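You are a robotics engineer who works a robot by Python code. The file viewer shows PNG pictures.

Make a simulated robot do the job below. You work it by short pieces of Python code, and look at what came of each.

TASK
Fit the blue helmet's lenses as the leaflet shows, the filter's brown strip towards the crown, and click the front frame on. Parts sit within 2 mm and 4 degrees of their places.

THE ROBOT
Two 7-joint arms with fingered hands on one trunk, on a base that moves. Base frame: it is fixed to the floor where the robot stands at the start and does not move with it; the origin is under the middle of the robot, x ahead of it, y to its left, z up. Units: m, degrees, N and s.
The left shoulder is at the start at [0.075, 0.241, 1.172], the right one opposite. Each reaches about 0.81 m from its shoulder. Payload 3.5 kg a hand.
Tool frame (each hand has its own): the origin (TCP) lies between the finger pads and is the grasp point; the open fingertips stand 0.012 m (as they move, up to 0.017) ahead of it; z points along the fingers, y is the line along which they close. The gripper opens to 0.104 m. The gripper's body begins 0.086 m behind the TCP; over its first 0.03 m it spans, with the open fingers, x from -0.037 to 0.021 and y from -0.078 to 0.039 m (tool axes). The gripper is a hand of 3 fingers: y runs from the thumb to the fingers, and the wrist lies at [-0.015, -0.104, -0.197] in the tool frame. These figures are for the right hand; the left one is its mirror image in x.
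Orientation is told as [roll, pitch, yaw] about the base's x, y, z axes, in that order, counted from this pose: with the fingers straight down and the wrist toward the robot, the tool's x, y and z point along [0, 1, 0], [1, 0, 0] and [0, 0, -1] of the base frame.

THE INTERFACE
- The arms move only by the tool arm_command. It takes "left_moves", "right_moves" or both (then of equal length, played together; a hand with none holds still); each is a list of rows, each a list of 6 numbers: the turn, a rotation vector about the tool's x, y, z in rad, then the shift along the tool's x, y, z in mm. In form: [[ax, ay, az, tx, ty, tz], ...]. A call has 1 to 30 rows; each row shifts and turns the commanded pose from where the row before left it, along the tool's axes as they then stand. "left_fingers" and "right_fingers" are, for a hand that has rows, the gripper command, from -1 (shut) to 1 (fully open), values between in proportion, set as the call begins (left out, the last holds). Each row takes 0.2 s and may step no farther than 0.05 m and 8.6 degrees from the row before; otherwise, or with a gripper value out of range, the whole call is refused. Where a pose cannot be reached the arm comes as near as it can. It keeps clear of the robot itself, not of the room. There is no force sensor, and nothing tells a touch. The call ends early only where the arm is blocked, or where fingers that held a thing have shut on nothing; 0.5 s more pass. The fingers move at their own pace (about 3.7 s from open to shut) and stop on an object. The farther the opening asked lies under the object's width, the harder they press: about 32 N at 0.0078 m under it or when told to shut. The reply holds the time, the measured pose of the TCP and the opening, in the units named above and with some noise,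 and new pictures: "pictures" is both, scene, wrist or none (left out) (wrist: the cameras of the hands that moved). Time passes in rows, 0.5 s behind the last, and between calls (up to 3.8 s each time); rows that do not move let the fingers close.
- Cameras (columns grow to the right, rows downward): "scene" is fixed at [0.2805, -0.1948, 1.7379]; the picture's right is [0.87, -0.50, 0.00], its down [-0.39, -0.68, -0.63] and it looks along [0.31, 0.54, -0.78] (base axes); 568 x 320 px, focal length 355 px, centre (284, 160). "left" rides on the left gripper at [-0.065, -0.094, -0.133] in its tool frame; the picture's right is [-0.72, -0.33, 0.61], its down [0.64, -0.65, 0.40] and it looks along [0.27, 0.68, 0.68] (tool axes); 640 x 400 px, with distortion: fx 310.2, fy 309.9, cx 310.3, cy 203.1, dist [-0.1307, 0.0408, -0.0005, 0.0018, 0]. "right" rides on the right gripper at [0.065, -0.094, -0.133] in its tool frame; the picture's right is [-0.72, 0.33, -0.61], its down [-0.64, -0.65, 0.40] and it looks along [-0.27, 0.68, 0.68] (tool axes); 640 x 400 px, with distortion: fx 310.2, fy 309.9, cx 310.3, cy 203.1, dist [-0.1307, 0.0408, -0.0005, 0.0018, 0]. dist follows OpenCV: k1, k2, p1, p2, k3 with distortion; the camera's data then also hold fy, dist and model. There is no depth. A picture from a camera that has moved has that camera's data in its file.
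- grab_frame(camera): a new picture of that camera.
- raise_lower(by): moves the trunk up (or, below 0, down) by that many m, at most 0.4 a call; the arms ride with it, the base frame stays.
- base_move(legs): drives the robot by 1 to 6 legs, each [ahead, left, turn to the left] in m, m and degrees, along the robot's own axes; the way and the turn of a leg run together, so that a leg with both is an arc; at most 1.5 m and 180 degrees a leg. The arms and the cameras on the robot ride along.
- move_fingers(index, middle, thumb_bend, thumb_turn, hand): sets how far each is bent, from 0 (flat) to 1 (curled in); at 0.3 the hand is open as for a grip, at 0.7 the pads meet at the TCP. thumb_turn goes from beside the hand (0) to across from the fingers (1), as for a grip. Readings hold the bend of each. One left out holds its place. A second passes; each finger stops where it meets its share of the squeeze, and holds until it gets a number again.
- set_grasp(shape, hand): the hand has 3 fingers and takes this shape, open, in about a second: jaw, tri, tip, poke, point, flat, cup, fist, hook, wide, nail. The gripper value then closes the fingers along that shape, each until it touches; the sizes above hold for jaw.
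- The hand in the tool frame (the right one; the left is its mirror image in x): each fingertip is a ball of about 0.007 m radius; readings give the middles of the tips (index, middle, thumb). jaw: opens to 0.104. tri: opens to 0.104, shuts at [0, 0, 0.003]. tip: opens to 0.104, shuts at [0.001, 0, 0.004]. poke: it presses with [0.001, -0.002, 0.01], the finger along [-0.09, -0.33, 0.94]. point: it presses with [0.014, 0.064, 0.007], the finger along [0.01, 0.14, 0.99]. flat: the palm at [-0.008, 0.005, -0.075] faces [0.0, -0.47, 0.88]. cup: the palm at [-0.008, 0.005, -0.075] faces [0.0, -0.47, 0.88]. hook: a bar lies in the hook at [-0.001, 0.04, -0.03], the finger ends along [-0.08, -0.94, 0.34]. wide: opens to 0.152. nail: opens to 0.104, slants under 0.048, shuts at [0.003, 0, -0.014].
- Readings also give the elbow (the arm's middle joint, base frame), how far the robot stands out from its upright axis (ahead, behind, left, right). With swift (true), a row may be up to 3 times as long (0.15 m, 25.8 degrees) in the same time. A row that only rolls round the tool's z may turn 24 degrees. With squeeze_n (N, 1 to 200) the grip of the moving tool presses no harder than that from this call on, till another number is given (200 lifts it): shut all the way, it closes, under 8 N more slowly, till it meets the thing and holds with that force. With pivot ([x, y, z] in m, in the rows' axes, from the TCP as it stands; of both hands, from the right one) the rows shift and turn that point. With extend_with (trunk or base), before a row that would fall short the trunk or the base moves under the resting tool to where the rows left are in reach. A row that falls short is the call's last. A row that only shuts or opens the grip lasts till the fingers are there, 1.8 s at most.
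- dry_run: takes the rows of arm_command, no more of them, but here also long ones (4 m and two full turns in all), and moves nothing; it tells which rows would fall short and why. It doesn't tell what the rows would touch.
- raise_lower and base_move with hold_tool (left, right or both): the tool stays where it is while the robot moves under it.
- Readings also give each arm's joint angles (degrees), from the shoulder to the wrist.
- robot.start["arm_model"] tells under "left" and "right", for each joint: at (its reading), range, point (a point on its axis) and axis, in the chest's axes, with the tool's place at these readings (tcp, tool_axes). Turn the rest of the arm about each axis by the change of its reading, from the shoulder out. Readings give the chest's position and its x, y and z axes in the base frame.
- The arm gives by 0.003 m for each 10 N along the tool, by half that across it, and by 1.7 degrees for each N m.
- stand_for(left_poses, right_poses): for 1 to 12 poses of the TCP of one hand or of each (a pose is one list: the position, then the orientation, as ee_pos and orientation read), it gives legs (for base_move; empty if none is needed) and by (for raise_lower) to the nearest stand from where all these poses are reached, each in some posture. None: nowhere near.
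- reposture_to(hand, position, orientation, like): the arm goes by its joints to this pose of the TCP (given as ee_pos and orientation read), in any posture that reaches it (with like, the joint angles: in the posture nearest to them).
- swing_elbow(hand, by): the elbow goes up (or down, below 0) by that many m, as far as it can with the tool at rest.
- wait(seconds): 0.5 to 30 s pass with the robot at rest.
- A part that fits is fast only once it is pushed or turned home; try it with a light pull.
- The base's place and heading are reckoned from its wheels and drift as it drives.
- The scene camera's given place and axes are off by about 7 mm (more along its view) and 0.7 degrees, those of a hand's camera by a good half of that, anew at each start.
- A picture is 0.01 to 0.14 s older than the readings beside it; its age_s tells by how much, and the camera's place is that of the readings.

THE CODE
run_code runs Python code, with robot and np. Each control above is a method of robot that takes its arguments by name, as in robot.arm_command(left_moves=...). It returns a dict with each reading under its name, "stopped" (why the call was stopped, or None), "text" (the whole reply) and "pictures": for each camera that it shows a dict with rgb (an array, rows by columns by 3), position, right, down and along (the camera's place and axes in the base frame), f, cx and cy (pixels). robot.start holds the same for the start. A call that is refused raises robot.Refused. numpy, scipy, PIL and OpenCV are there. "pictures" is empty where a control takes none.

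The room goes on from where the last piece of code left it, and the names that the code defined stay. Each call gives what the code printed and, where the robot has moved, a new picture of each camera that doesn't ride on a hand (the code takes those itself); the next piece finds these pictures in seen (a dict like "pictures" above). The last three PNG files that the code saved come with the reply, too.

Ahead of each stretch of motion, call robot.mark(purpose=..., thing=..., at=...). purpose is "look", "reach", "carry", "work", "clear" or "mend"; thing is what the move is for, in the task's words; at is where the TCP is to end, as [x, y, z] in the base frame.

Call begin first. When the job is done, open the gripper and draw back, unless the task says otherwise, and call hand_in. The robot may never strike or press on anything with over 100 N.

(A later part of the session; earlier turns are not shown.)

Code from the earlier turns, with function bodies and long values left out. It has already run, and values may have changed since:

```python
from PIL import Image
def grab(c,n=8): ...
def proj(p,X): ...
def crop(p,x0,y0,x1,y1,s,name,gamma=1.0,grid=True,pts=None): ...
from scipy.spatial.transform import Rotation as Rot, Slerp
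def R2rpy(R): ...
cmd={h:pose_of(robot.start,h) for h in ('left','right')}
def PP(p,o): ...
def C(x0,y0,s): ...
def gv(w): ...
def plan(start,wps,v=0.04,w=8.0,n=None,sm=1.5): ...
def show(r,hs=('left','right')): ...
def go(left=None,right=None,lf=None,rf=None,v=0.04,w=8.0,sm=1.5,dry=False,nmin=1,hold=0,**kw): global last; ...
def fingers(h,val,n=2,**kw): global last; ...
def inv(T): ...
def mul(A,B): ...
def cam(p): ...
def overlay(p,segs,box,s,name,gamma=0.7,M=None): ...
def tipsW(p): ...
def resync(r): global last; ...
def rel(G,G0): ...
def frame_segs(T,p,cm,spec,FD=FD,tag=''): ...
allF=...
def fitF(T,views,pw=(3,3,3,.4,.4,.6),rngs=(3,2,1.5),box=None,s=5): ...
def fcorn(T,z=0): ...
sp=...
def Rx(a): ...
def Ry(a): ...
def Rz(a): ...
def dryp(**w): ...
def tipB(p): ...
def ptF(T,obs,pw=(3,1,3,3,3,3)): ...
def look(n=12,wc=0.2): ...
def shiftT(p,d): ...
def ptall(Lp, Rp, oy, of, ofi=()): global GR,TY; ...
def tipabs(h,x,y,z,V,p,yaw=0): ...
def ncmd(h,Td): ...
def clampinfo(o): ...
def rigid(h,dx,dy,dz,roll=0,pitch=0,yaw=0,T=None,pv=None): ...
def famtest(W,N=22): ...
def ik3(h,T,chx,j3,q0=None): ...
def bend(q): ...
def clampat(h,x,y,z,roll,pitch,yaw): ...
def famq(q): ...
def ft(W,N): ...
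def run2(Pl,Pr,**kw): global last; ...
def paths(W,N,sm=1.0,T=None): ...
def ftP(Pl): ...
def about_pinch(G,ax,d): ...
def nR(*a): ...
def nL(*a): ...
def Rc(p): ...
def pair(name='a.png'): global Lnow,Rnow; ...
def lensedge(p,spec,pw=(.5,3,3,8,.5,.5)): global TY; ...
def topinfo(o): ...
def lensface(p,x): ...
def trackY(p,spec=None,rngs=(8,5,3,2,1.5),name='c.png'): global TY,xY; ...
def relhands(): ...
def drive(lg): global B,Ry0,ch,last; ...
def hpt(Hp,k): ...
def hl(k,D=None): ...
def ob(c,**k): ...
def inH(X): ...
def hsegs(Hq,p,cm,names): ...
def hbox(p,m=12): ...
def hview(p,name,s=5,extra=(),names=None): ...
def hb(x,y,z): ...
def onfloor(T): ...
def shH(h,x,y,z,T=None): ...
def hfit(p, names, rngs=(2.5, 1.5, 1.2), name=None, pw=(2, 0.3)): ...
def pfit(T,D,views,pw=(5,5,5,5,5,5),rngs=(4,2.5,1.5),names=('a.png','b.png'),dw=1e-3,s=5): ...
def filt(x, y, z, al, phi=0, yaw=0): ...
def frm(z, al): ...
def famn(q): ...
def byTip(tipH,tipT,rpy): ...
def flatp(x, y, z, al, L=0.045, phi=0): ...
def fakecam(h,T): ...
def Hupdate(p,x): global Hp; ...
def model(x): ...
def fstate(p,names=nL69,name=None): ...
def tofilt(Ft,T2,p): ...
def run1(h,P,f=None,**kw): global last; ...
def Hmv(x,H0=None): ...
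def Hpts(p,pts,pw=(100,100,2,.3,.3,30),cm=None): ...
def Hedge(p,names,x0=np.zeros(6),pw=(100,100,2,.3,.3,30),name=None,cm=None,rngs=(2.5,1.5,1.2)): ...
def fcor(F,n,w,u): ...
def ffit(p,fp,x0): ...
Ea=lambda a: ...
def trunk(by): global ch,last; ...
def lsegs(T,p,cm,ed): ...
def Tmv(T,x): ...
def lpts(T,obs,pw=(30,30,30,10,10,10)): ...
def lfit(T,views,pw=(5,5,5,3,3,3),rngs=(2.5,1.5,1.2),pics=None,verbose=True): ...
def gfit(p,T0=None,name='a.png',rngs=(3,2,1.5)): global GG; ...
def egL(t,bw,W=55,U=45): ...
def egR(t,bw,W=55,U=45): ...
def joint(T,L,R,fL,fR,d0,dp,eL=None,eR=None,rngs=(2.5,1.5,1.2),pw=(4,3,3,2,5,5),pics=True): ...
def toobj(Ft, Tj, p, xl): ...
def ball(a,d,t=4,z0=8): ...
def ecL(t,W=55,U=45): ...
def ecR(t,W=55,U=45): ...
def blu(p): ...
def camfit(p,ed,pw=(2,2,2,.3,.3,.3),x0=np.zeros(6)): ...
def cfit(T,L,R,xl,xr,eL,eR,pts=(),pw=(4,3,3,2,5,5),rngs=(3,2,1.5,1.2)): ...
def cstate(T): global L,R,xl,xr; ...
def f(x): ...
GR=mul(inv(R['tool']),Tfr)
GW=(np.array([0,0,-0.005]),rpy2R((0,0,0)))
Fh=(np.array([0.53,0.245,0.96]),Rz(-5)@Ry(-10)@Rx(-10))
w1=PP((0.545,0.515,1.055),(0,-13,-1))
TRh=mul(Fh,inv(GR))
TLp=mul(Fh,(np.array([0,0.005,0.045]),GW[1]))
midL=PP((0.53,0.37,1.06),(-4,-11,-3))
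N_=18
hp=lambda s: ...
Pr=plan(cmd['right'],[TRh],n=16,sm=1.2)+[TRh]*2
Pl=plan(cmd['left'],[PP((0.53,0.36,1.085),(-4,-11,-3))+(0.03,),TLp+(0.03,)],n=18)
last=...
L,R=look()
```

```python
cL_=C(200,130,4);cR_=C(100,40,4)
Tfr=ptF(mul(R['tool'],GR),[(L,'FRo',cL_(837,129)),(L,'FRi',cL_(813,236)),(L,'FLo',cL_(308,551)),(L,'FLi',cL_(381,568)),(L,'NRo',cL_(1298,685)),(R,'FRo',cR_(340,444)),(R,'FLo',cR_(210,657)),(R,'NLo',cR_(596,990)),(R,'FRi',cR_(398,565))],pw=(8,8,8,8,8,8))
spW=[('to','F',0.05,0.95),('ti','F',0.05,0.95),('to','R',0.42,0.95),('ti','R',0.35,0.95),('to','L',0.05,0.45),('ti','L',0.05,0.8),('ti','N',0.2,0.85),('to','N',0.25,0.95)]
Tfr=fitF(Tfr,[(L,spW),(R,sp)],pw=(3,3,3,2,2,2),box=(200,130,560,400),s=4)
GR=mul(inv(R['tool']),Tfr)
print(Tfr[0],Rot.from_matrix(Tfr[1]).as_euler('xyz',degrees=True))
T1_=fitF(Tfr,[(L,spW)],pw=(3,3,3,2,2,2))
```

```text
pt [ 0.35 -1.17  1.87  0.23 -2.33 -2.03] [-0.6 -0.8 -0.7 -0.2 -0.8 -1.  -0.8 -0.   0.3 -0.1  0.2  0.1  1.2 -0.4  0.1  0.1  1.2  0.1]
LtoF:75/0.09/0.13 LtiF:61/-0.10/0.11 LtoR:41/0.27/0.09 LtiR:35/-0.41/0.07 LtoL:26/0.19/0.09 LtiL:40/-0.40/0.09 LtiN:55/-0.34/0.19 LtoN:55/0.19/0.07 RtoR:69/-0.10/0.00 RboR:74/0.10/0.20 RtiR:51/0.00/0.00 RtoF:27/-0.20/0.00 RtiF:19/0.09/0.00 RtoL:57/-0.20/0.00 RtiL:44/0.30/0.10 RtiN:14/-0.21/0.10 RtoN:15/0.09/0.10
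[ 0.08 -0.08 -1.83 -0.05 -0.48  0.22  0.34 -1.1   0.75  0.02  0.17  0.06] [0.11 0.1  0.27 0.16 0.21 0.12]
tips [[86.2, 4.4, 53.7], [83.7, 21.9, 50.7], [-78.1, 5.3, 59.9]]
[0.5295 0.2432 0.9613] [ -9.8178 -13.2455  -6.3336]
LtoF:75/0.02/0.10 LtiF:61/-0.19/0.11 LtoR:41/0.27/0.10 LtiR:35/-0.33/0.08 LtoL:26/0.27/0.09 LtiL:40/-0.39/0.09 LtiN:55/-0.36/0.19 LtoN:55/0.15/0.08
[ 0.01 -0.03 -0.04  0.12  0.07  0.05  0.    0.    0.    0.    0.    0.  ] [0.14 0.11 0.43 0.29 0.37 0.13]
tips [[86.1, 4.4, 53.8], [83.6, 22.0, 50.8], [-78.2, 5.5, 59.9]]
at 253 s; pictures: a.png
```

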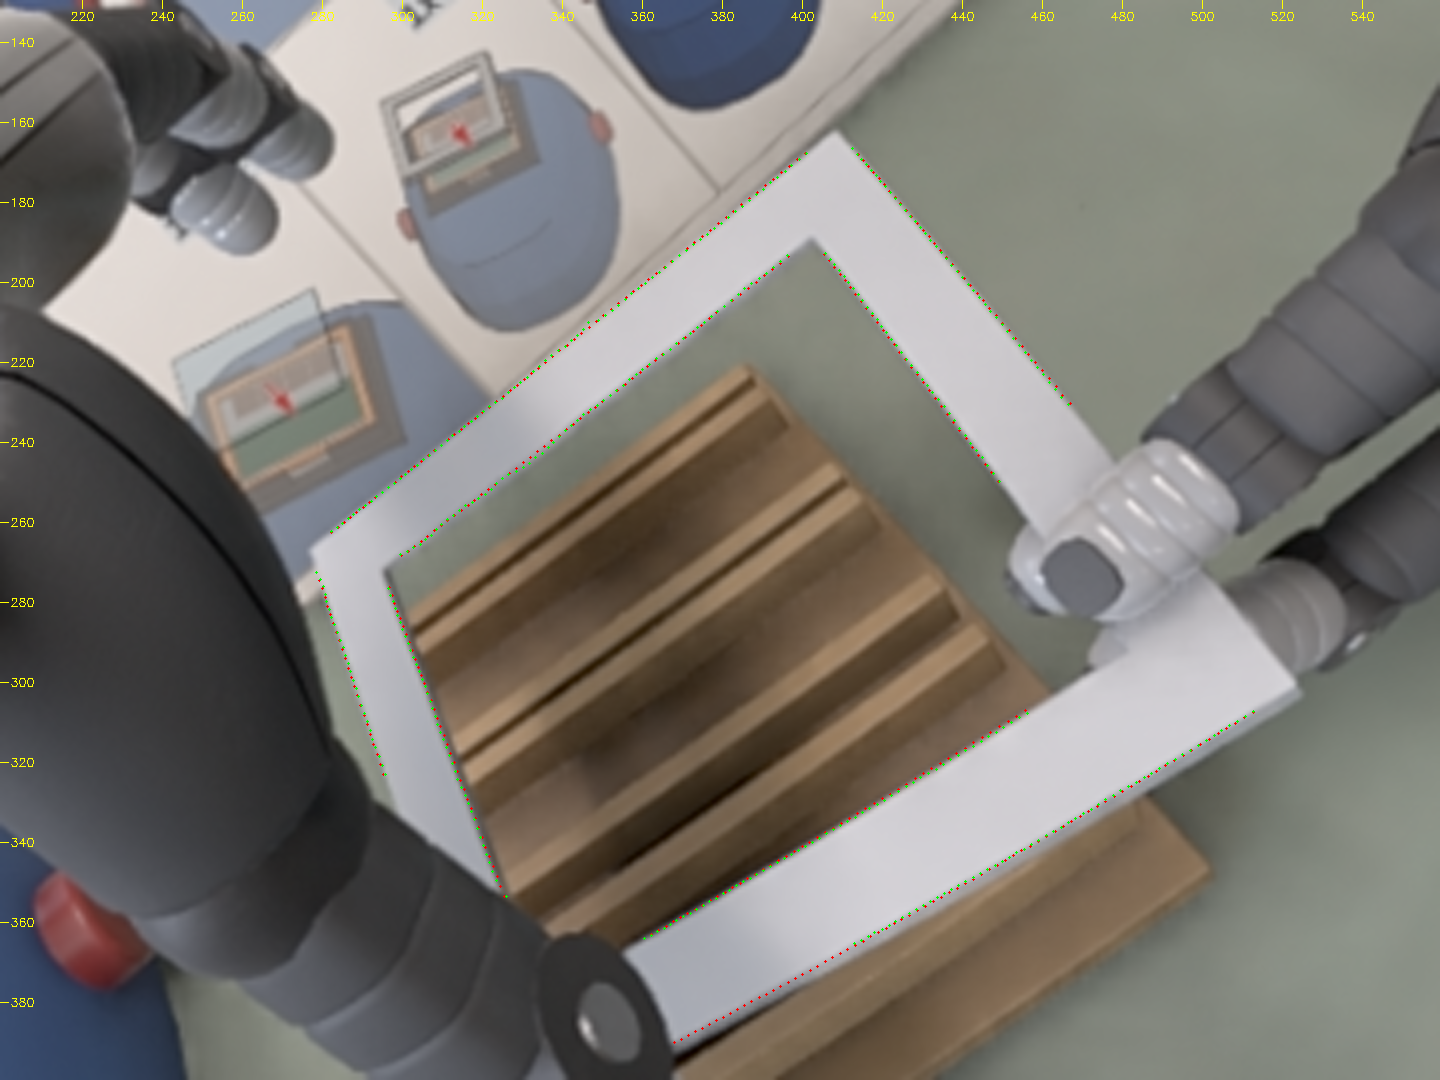

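```python
TLg=mul(Tfr,(np.array([0,-0.001,-0.005]),GW[1]));TLg=(TLg[0]-(L['tool'][0]-cmd['left'][0])*0.6,TLg[1])
robot.mark(purpose='reach',thing='front frame',at=TLg[0].tolist())
go(left=[TLg],lf=2*0.122/0.152-1,v=0.012)
L,R=look();L99,R99=L,R
spW2=[('to','F',0.05,0.3),('ti','F',0.05,0.7),('to','R',0.42,0.95),('ti','R',0.35,0.95),('ti','N',0.6,0.85),('to','N',0.65,0.95)]
overlay(L,frame_segs(Tfr,L,cam(L),allF),(200,80,560,400),4,'a.png');crop(R,100,100,400,400,4,'c.png',0.7,pts=proj(cam(R),tipsW(L)))
print(((tipsW(L)-Tfr[0])@Tfr[1]*1e3).round(1))
```

```text
6 rows t 254.6 stopped None
  left [0.5309 0.2414 0.9577] [-9.9, -13.2, -6.5] err mm [1.  0.6 0.6] deg [-0.1  0.1 -0.2] w 0.1229 q [9.4, 6.3, -47.1, 84.0, -13.7, -38.9, 44.6] 
    tips [[-0.006, 0.0672, -0.0025], [0.0108, 0.0675, -0.0011], [-0.003, -0.07, -0.0046]] bend [0.26, 0.25, 0.0, 1.0]
[[ 66.9  -7.1  -1.9]
 [ 67.3   9.7  -3.3]
 [-70.2  -3.7   0.6]]
at 255 s; pictures: scene, a.png, c.png
```

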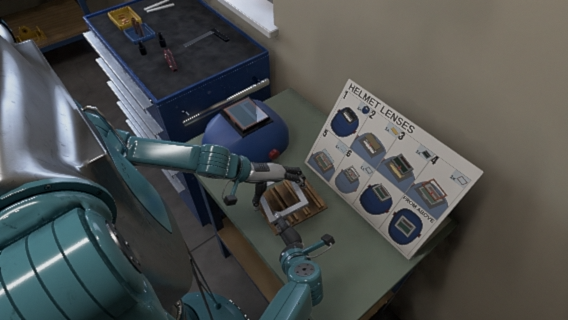

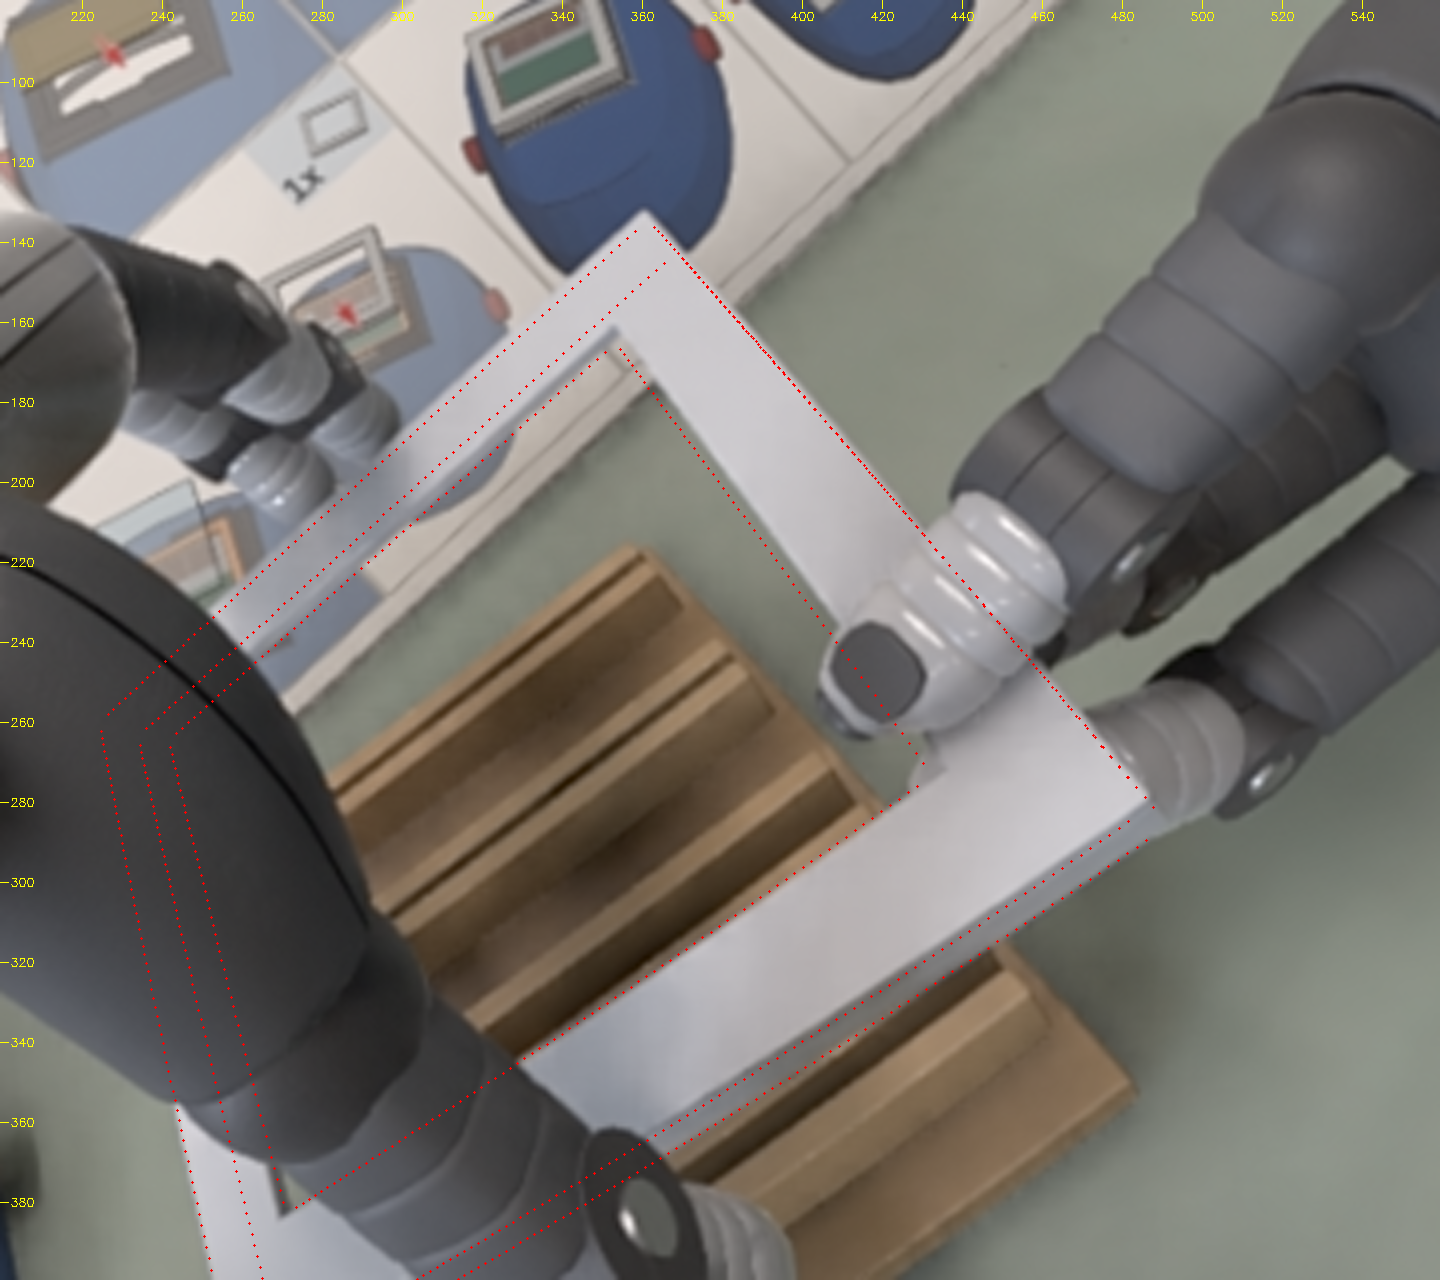

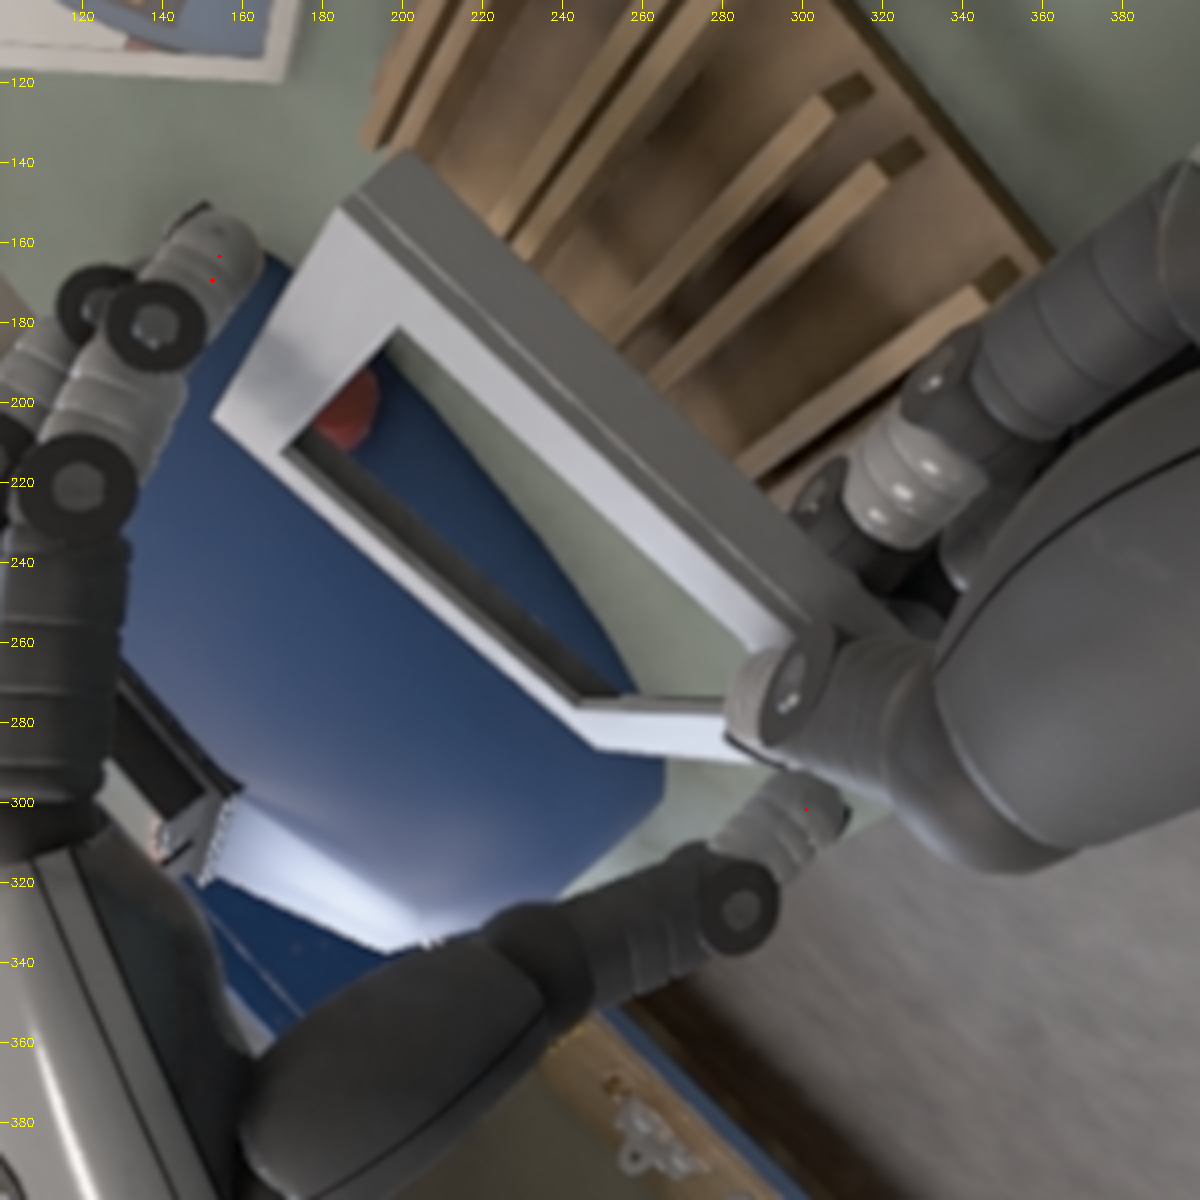

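```python
T_=mul(cmd['left'],(np.array([0,0.0005,0.0025]),np.eye(3)))
run1('left',[T_]*5,-1,squeeze_n=14)
L,R=look();L100,R100=L,R
spW2=[('to','F',0.05,0.75),('ti','F',0.05,0.75),('to','R',0.45,0.95),('ti','R',0.35,0.95),('ti','N',0.42,0.88),('to','N',0.5,0.95),('bo','N',0.55,0.95),('to','L',0.82,0.92)]
Tfr=fitF(Tfr,[(L,spW2),(R,[s_ for s_ in sp if s_[:2]!=('to','F')])],pw=(3,3,3,2,2,2),rngs=(5,3,2,1.5),box=(200,80,560,400),s=4)
crop(R,100,100,400,400,4,'c.png',0.7,pts=proj(cam(R),tipsW(L)))
```

```text
t 256.1 stopped None
  left [0.5299 0.2402 0.9547] [-9.9, -13.1, -6.5] err mm [-1.  -0.  -0.1] deg [-0.1  0.2 -0.2] w 0.1081 q [9.6, 5.9, -47.1, 83.2, -13.8, -38.6, 44.6] 
    tips [[-0.0057, 0.0602, 0.0035], [0.0114, 0.0575, 0.004], [-0.0004, -0.0605, 0.0015]] bend [0.3, 0.31, 0.38, 0.97]
LtoF:55/0.04/0.11 LtiF:34/-0.18/0.10 LtoR:40/0.67/0.20 LtiR:38/-0.23/0.09 LtiN:38/-1.01/0.10 LtoN:68/0.09/0.10 LboN:53/-0.10/0.10 LtoL:6/0.04/0.00 RtoR:69/-0.11/0.00 RboR:74/0.09/0.20 RtiR:52/0.04/0.05 RtiF:19/-0.03/0.01 RtoL:57/-0.29/0.00 RtiL:44/0.41/0.00 RtiN:15/-0.10/0.10 RtoN:15/-0.00/0.10
[ 0.55 -0.62  0.55 -0.26 -1.91 -1.    0.22 -0.5   0.88  0.22  0.12 -0.05] [0.14 0.1  0.17 0.16 0.15 0.14]
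tips [[58.9, -5.3, -12.9], [56.0, 11.8, -13.2], [-61.7, -1.8, -6.4]]
at 256 s; pictures: scene, a.png, c.png
```

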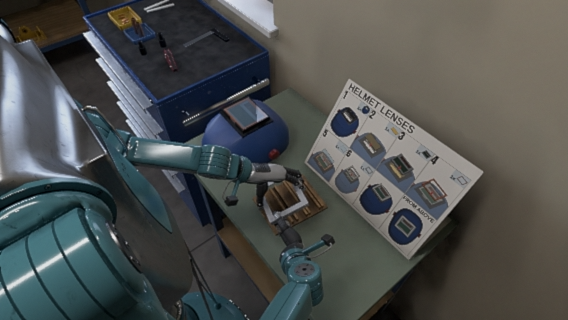

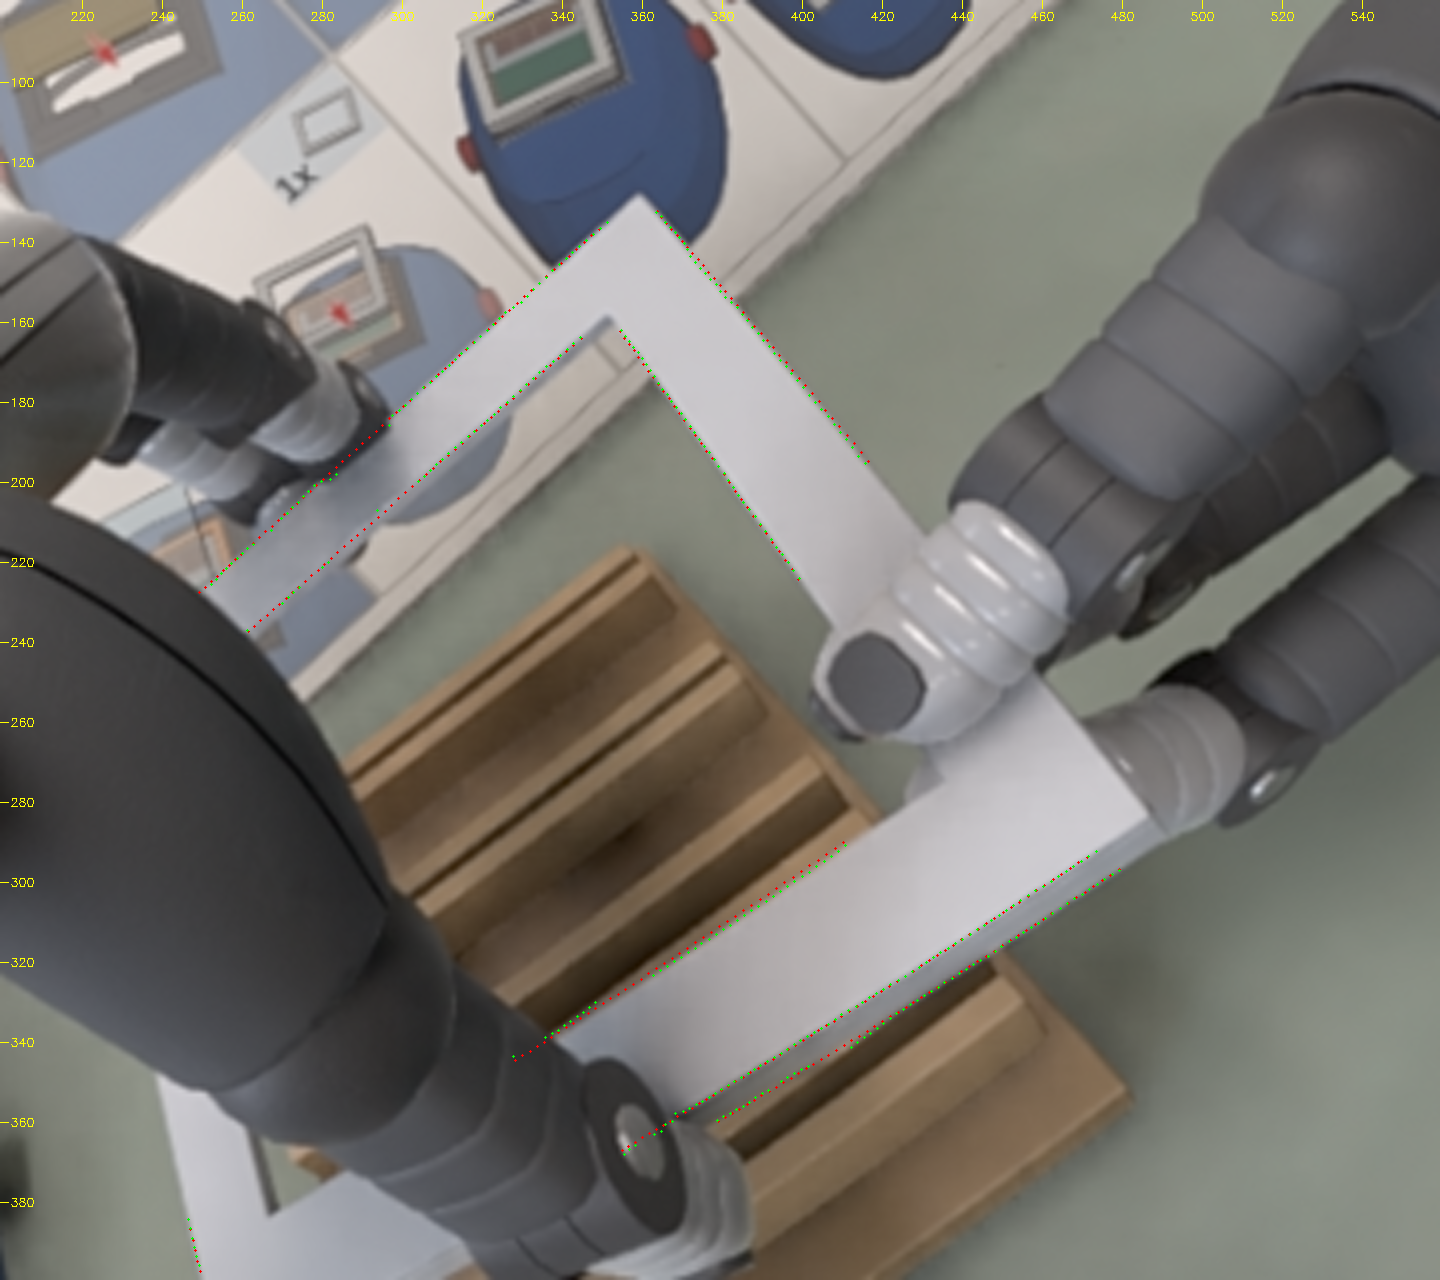

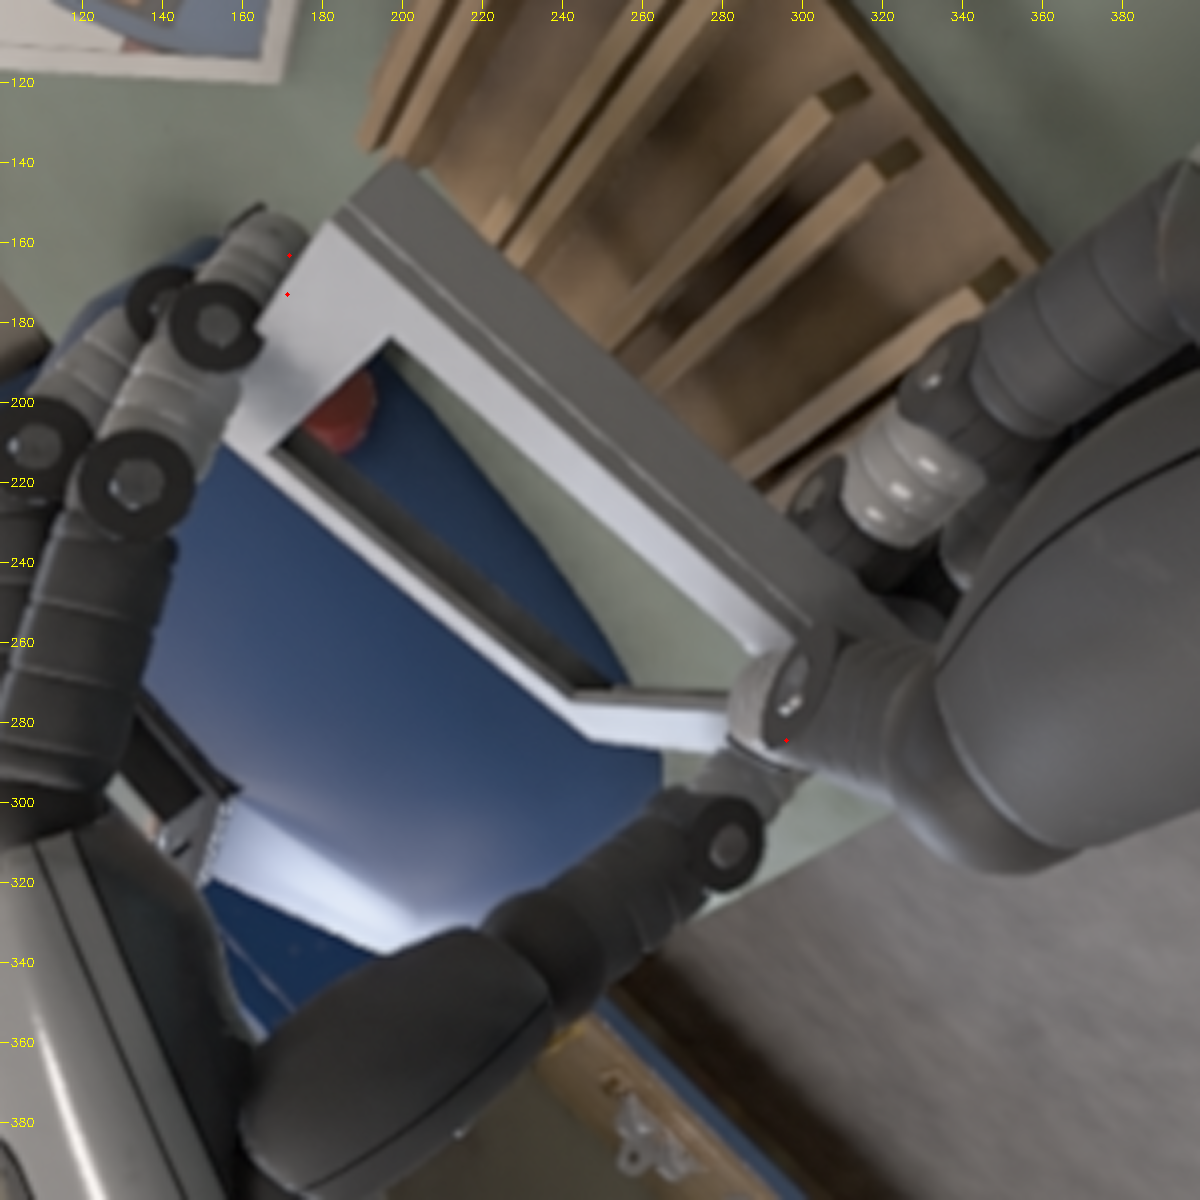

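```python
GF=mul(inv(L['tool']),Tfr)
robot.mark(purpose='clear',thing='front frame',at=mul(cmd['right'],(np.array([0,0.005,-0.05]),np.eye(3)))[0].tolist())
fingers('right',gv(0.05),2)
L,R=look();L101,R101=L,R
spR2=[s_ for s_ in sp if s_[:2]!=('to','F')]
Tfr=fitF(Tfr,[(L,spW2),(R,spR2)],pw=(3,3,3,4,4,4),rngs=(6,4,3,2,1.5),box=(200,80,560,400),s=4)
print(rel(mul(inv(L['tool']),Tfr),GF));GF=mul(inv(L['tool']),Tfr);show(last,['left'])
crop(R,100,100,400,400,4,'c.png',0.7,pts=proj(cam(R),tipsW(L)))
```

```text
t 257.7 stopped stopped in row 1 (left hand): the held thing left the tool; the commanded pose is now the measured one
  right [0.4919 0.192  0.9628] [105.8, 74.2, 13.5] err mm [-1.8 -0.9  1.9] deg [-0.3 -0.2 -0. ] w 0.0502 q [2.5, 22.4, -30.0, 73.9, 91.8, -41.5, 69.9] 
    tips [[0.0057, 0.0323, 0.0042], [-0.0111, 0.0331, 0.0035], [0.0001, -0.0326, 0.0028]] bend [0.51, 0.5, 0.52, 1.0]
LtoF:26/0.07/0.53 LtiF:30/0.00/0.63 LtoR:15/-0.17/0.21 LtiR:7/0.16/0.55 LtiN:21/0.15/0.48 LtoN:35/0.18/0.41 LboN:27/-0.25/0.61 RtoR:29/0.12/0.67 RboR:38/0.29/0.66 RtiR:12/-0.36/0.59 RtiF:10/0.27/0.56 RtoL:28/0.06/0.55 RtiL:17/-0.47/0.67 RtiN:7/-0.92/0.13 RtoN:7/0.46/0.22
[-0.23  1.59 -0.59  1.83 -2.07 -2.02 -0.19 -0.67 -0.94  0.01 -0.06  0.13] [0.16 0.1  0.36 0.22 0.24 0.15]
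tips [[47.5, -6.9, -14.1], [43.7, 10.4, -13.0], [-49.4, -5.0, -7.3]]
[-0.48  1.81 -0.45  1.81 -2.06 -2.07]
t 257.7 stopped stopped in row 1 (left hand): the held thing left the tool; the commanded pose is now the measured one
  left [0.5307 0.2398 0.9551] [-9.9, -13.1, -6.4] err mm [-0.2 -0.4  0.3] deg [-0.1  0.2 -0.1] w 0.0851 q [9.6, 5.8, -47.0, 83.1, -14.0, -38.5, 44.7] 
    tips [[-0.0067, 0.0485, 0.0041], [0.0108, 0.0455, 0.0028], [0.0001, -0.0484, 0.0043]] bend [0.37, 0.41, 0.36, 0.98]
at 260 s; pictures: scene, a.png, c.png
```

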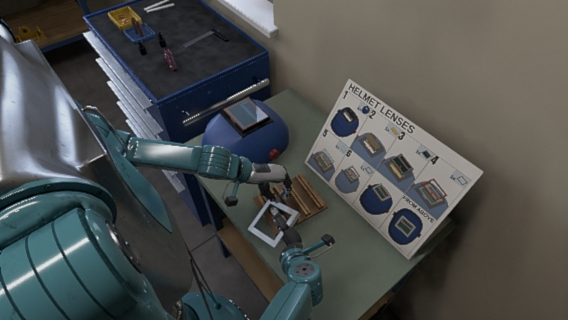

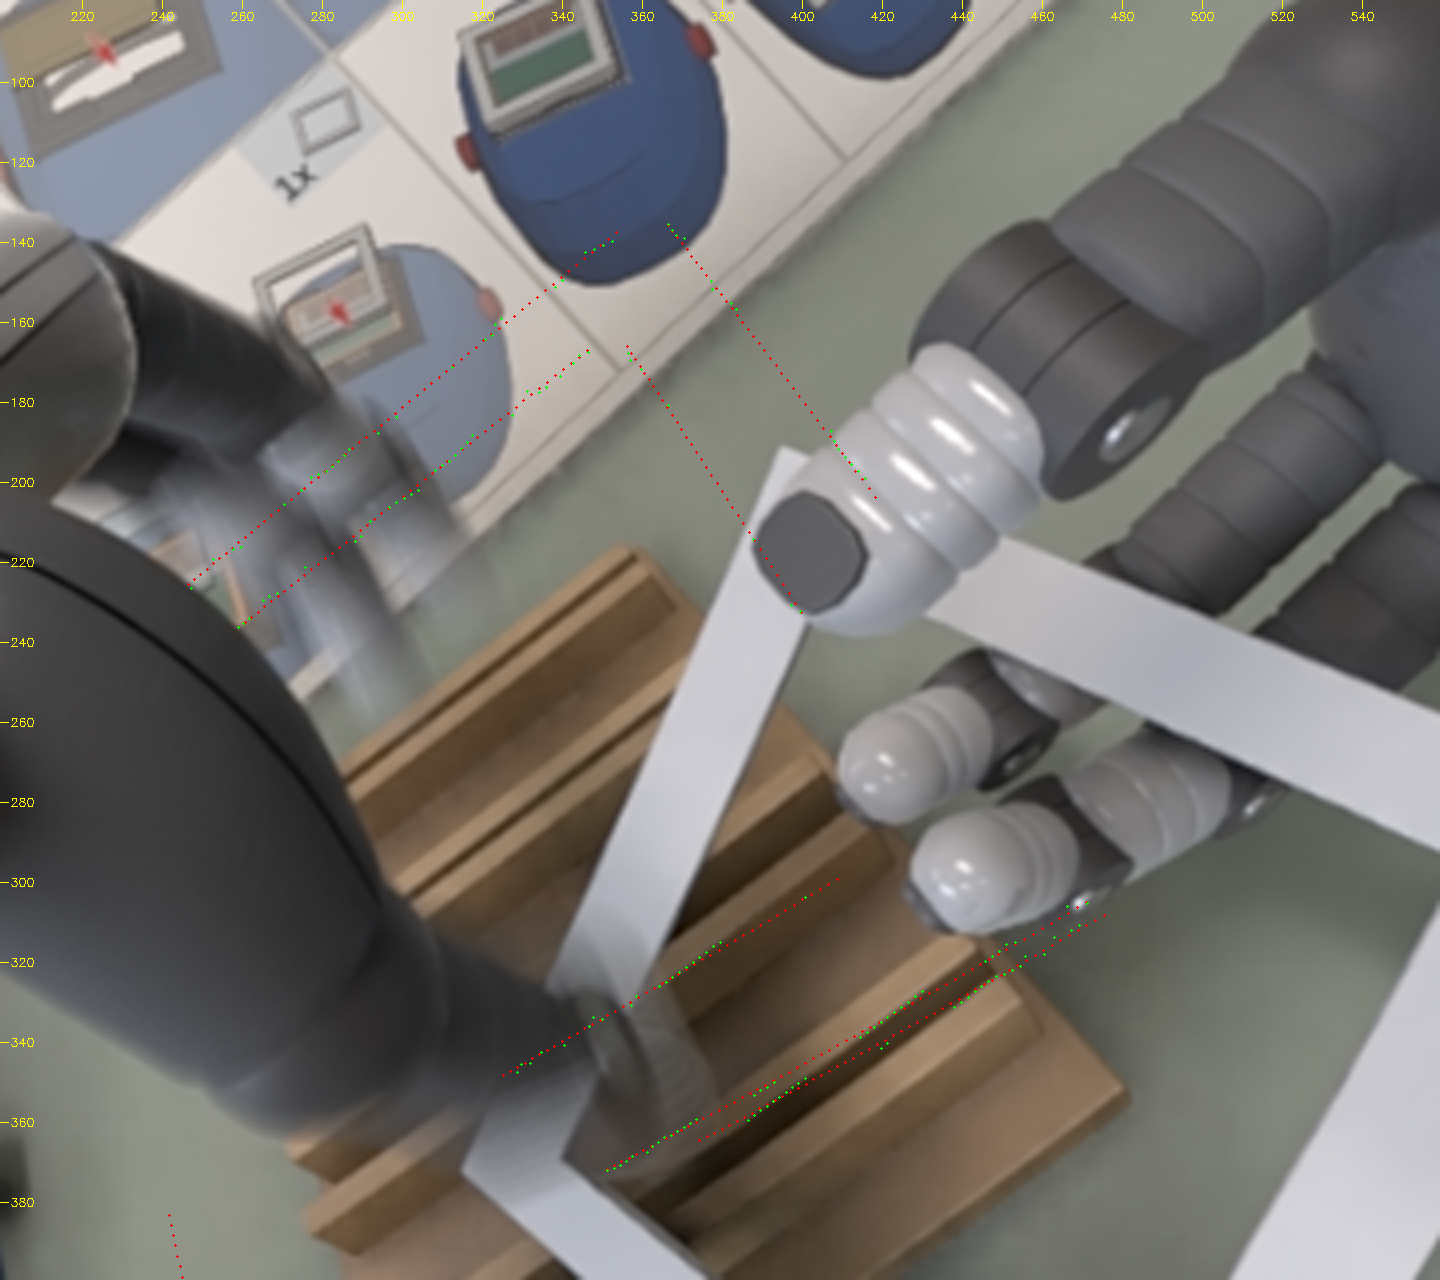

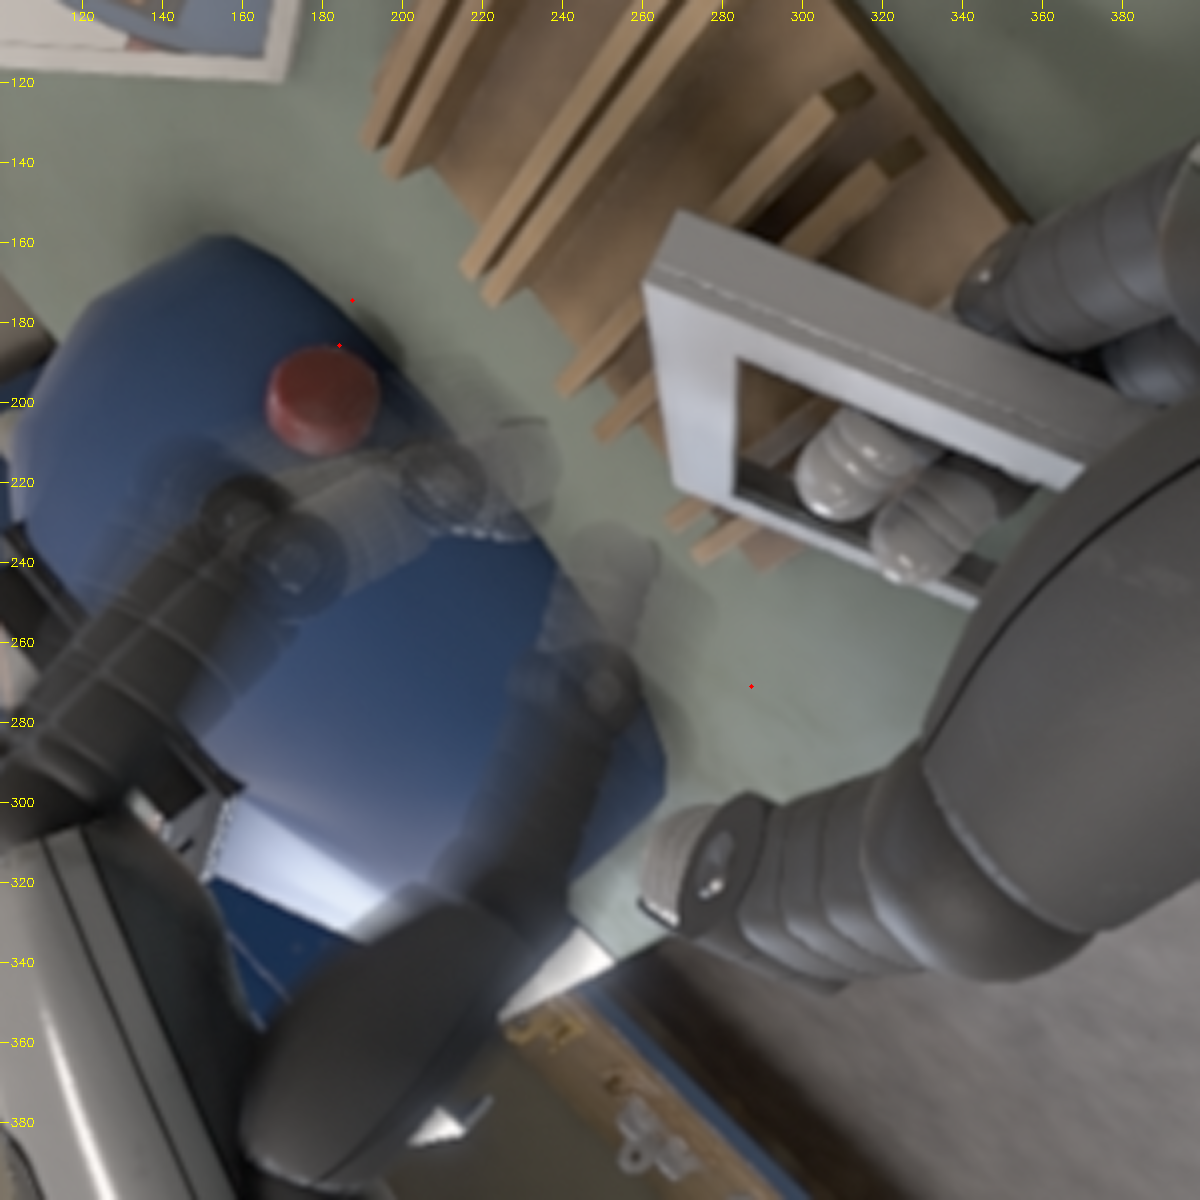

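```python
print(last['text'][:1500])
r=robot.grab_frame(camera='left');print([k for k in r]);
if 'left_fingertips' in r: last=r
resync(last)
L,R=look();L102,R102=L,R
Image.fromarray(L['rgb']).resize((1280,800),Image.BICUBIC).save('a.png')
Image.fromarray(R['rgb']).resize((1280,800),Image.BICUBIC).save('b.png')
S=grab('scene',16);crop(S,220,150,350,280,9,'c.png',0.6)
```

```text
time: 257.7
left_ee_pos: [0.5307, 0.2398, 0.9551]
left_orientation: [-9.9, -13.1, -6.4]
left_grip_width: 0.0851
left_shape: wide
left_bend: [0.37, 0.41, 0.36, 0.98]
left_fingertips: [[-0.0067, 0.0485, 0.0041], [0.0108, 0.0455, 0.0028], [0.0001, -0.0484, 0.0043]]
left_joint angles: [9.6, 5.8, -47.0, 83.1, -14.0, -38.5, 44.7]
left_elbow: [0.1656, 0.4662, 1.1693]
right_ee_pos: [0.4919, 0.192, 0.9628]
right_orientation: [105.8, 74.2, 13.5]
right_grip_width: 0.0502
right_shape: jaw
right_bend: [0.51, 0.5, 0.52, 1.0]
right_fingertips: [[0.0057, 0.0323, 0.0042], [-0.0111, 0.0331, 0.0035], [0.0001, -0.0326, 0.0028]]
right_joint angles: [2.5, 22.4, -30.0, 73.9, 91.8, -41.5, 69.9]
right_elbow: [0.2305, -0.1271, 1.1831]
right joints allow a turn about the tool's z of: [60.0, -80.0]
trunk travel left (down, up): [-0.56, 0.194]
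robot x, y, heading: [0.1192, 0.2009, 9.3]
stands out: [0.481, 0.24, 0.321, 0.415]
chest position: [0.1211, 0.2033, 1.4658]
chest axes: [[0.9869, 0.1612, -0.0103], [-0.1612, 0.9869, 0.0], [0.0102, 0.0017, 0.9999]]
stopped in row 1 (left hand): the held thing left the tool; the commanded pose is now the measured one
['stopped', 'text', 'taken', 'pictures']
at 260 s; pictures: a.png, b.png, c.png
```

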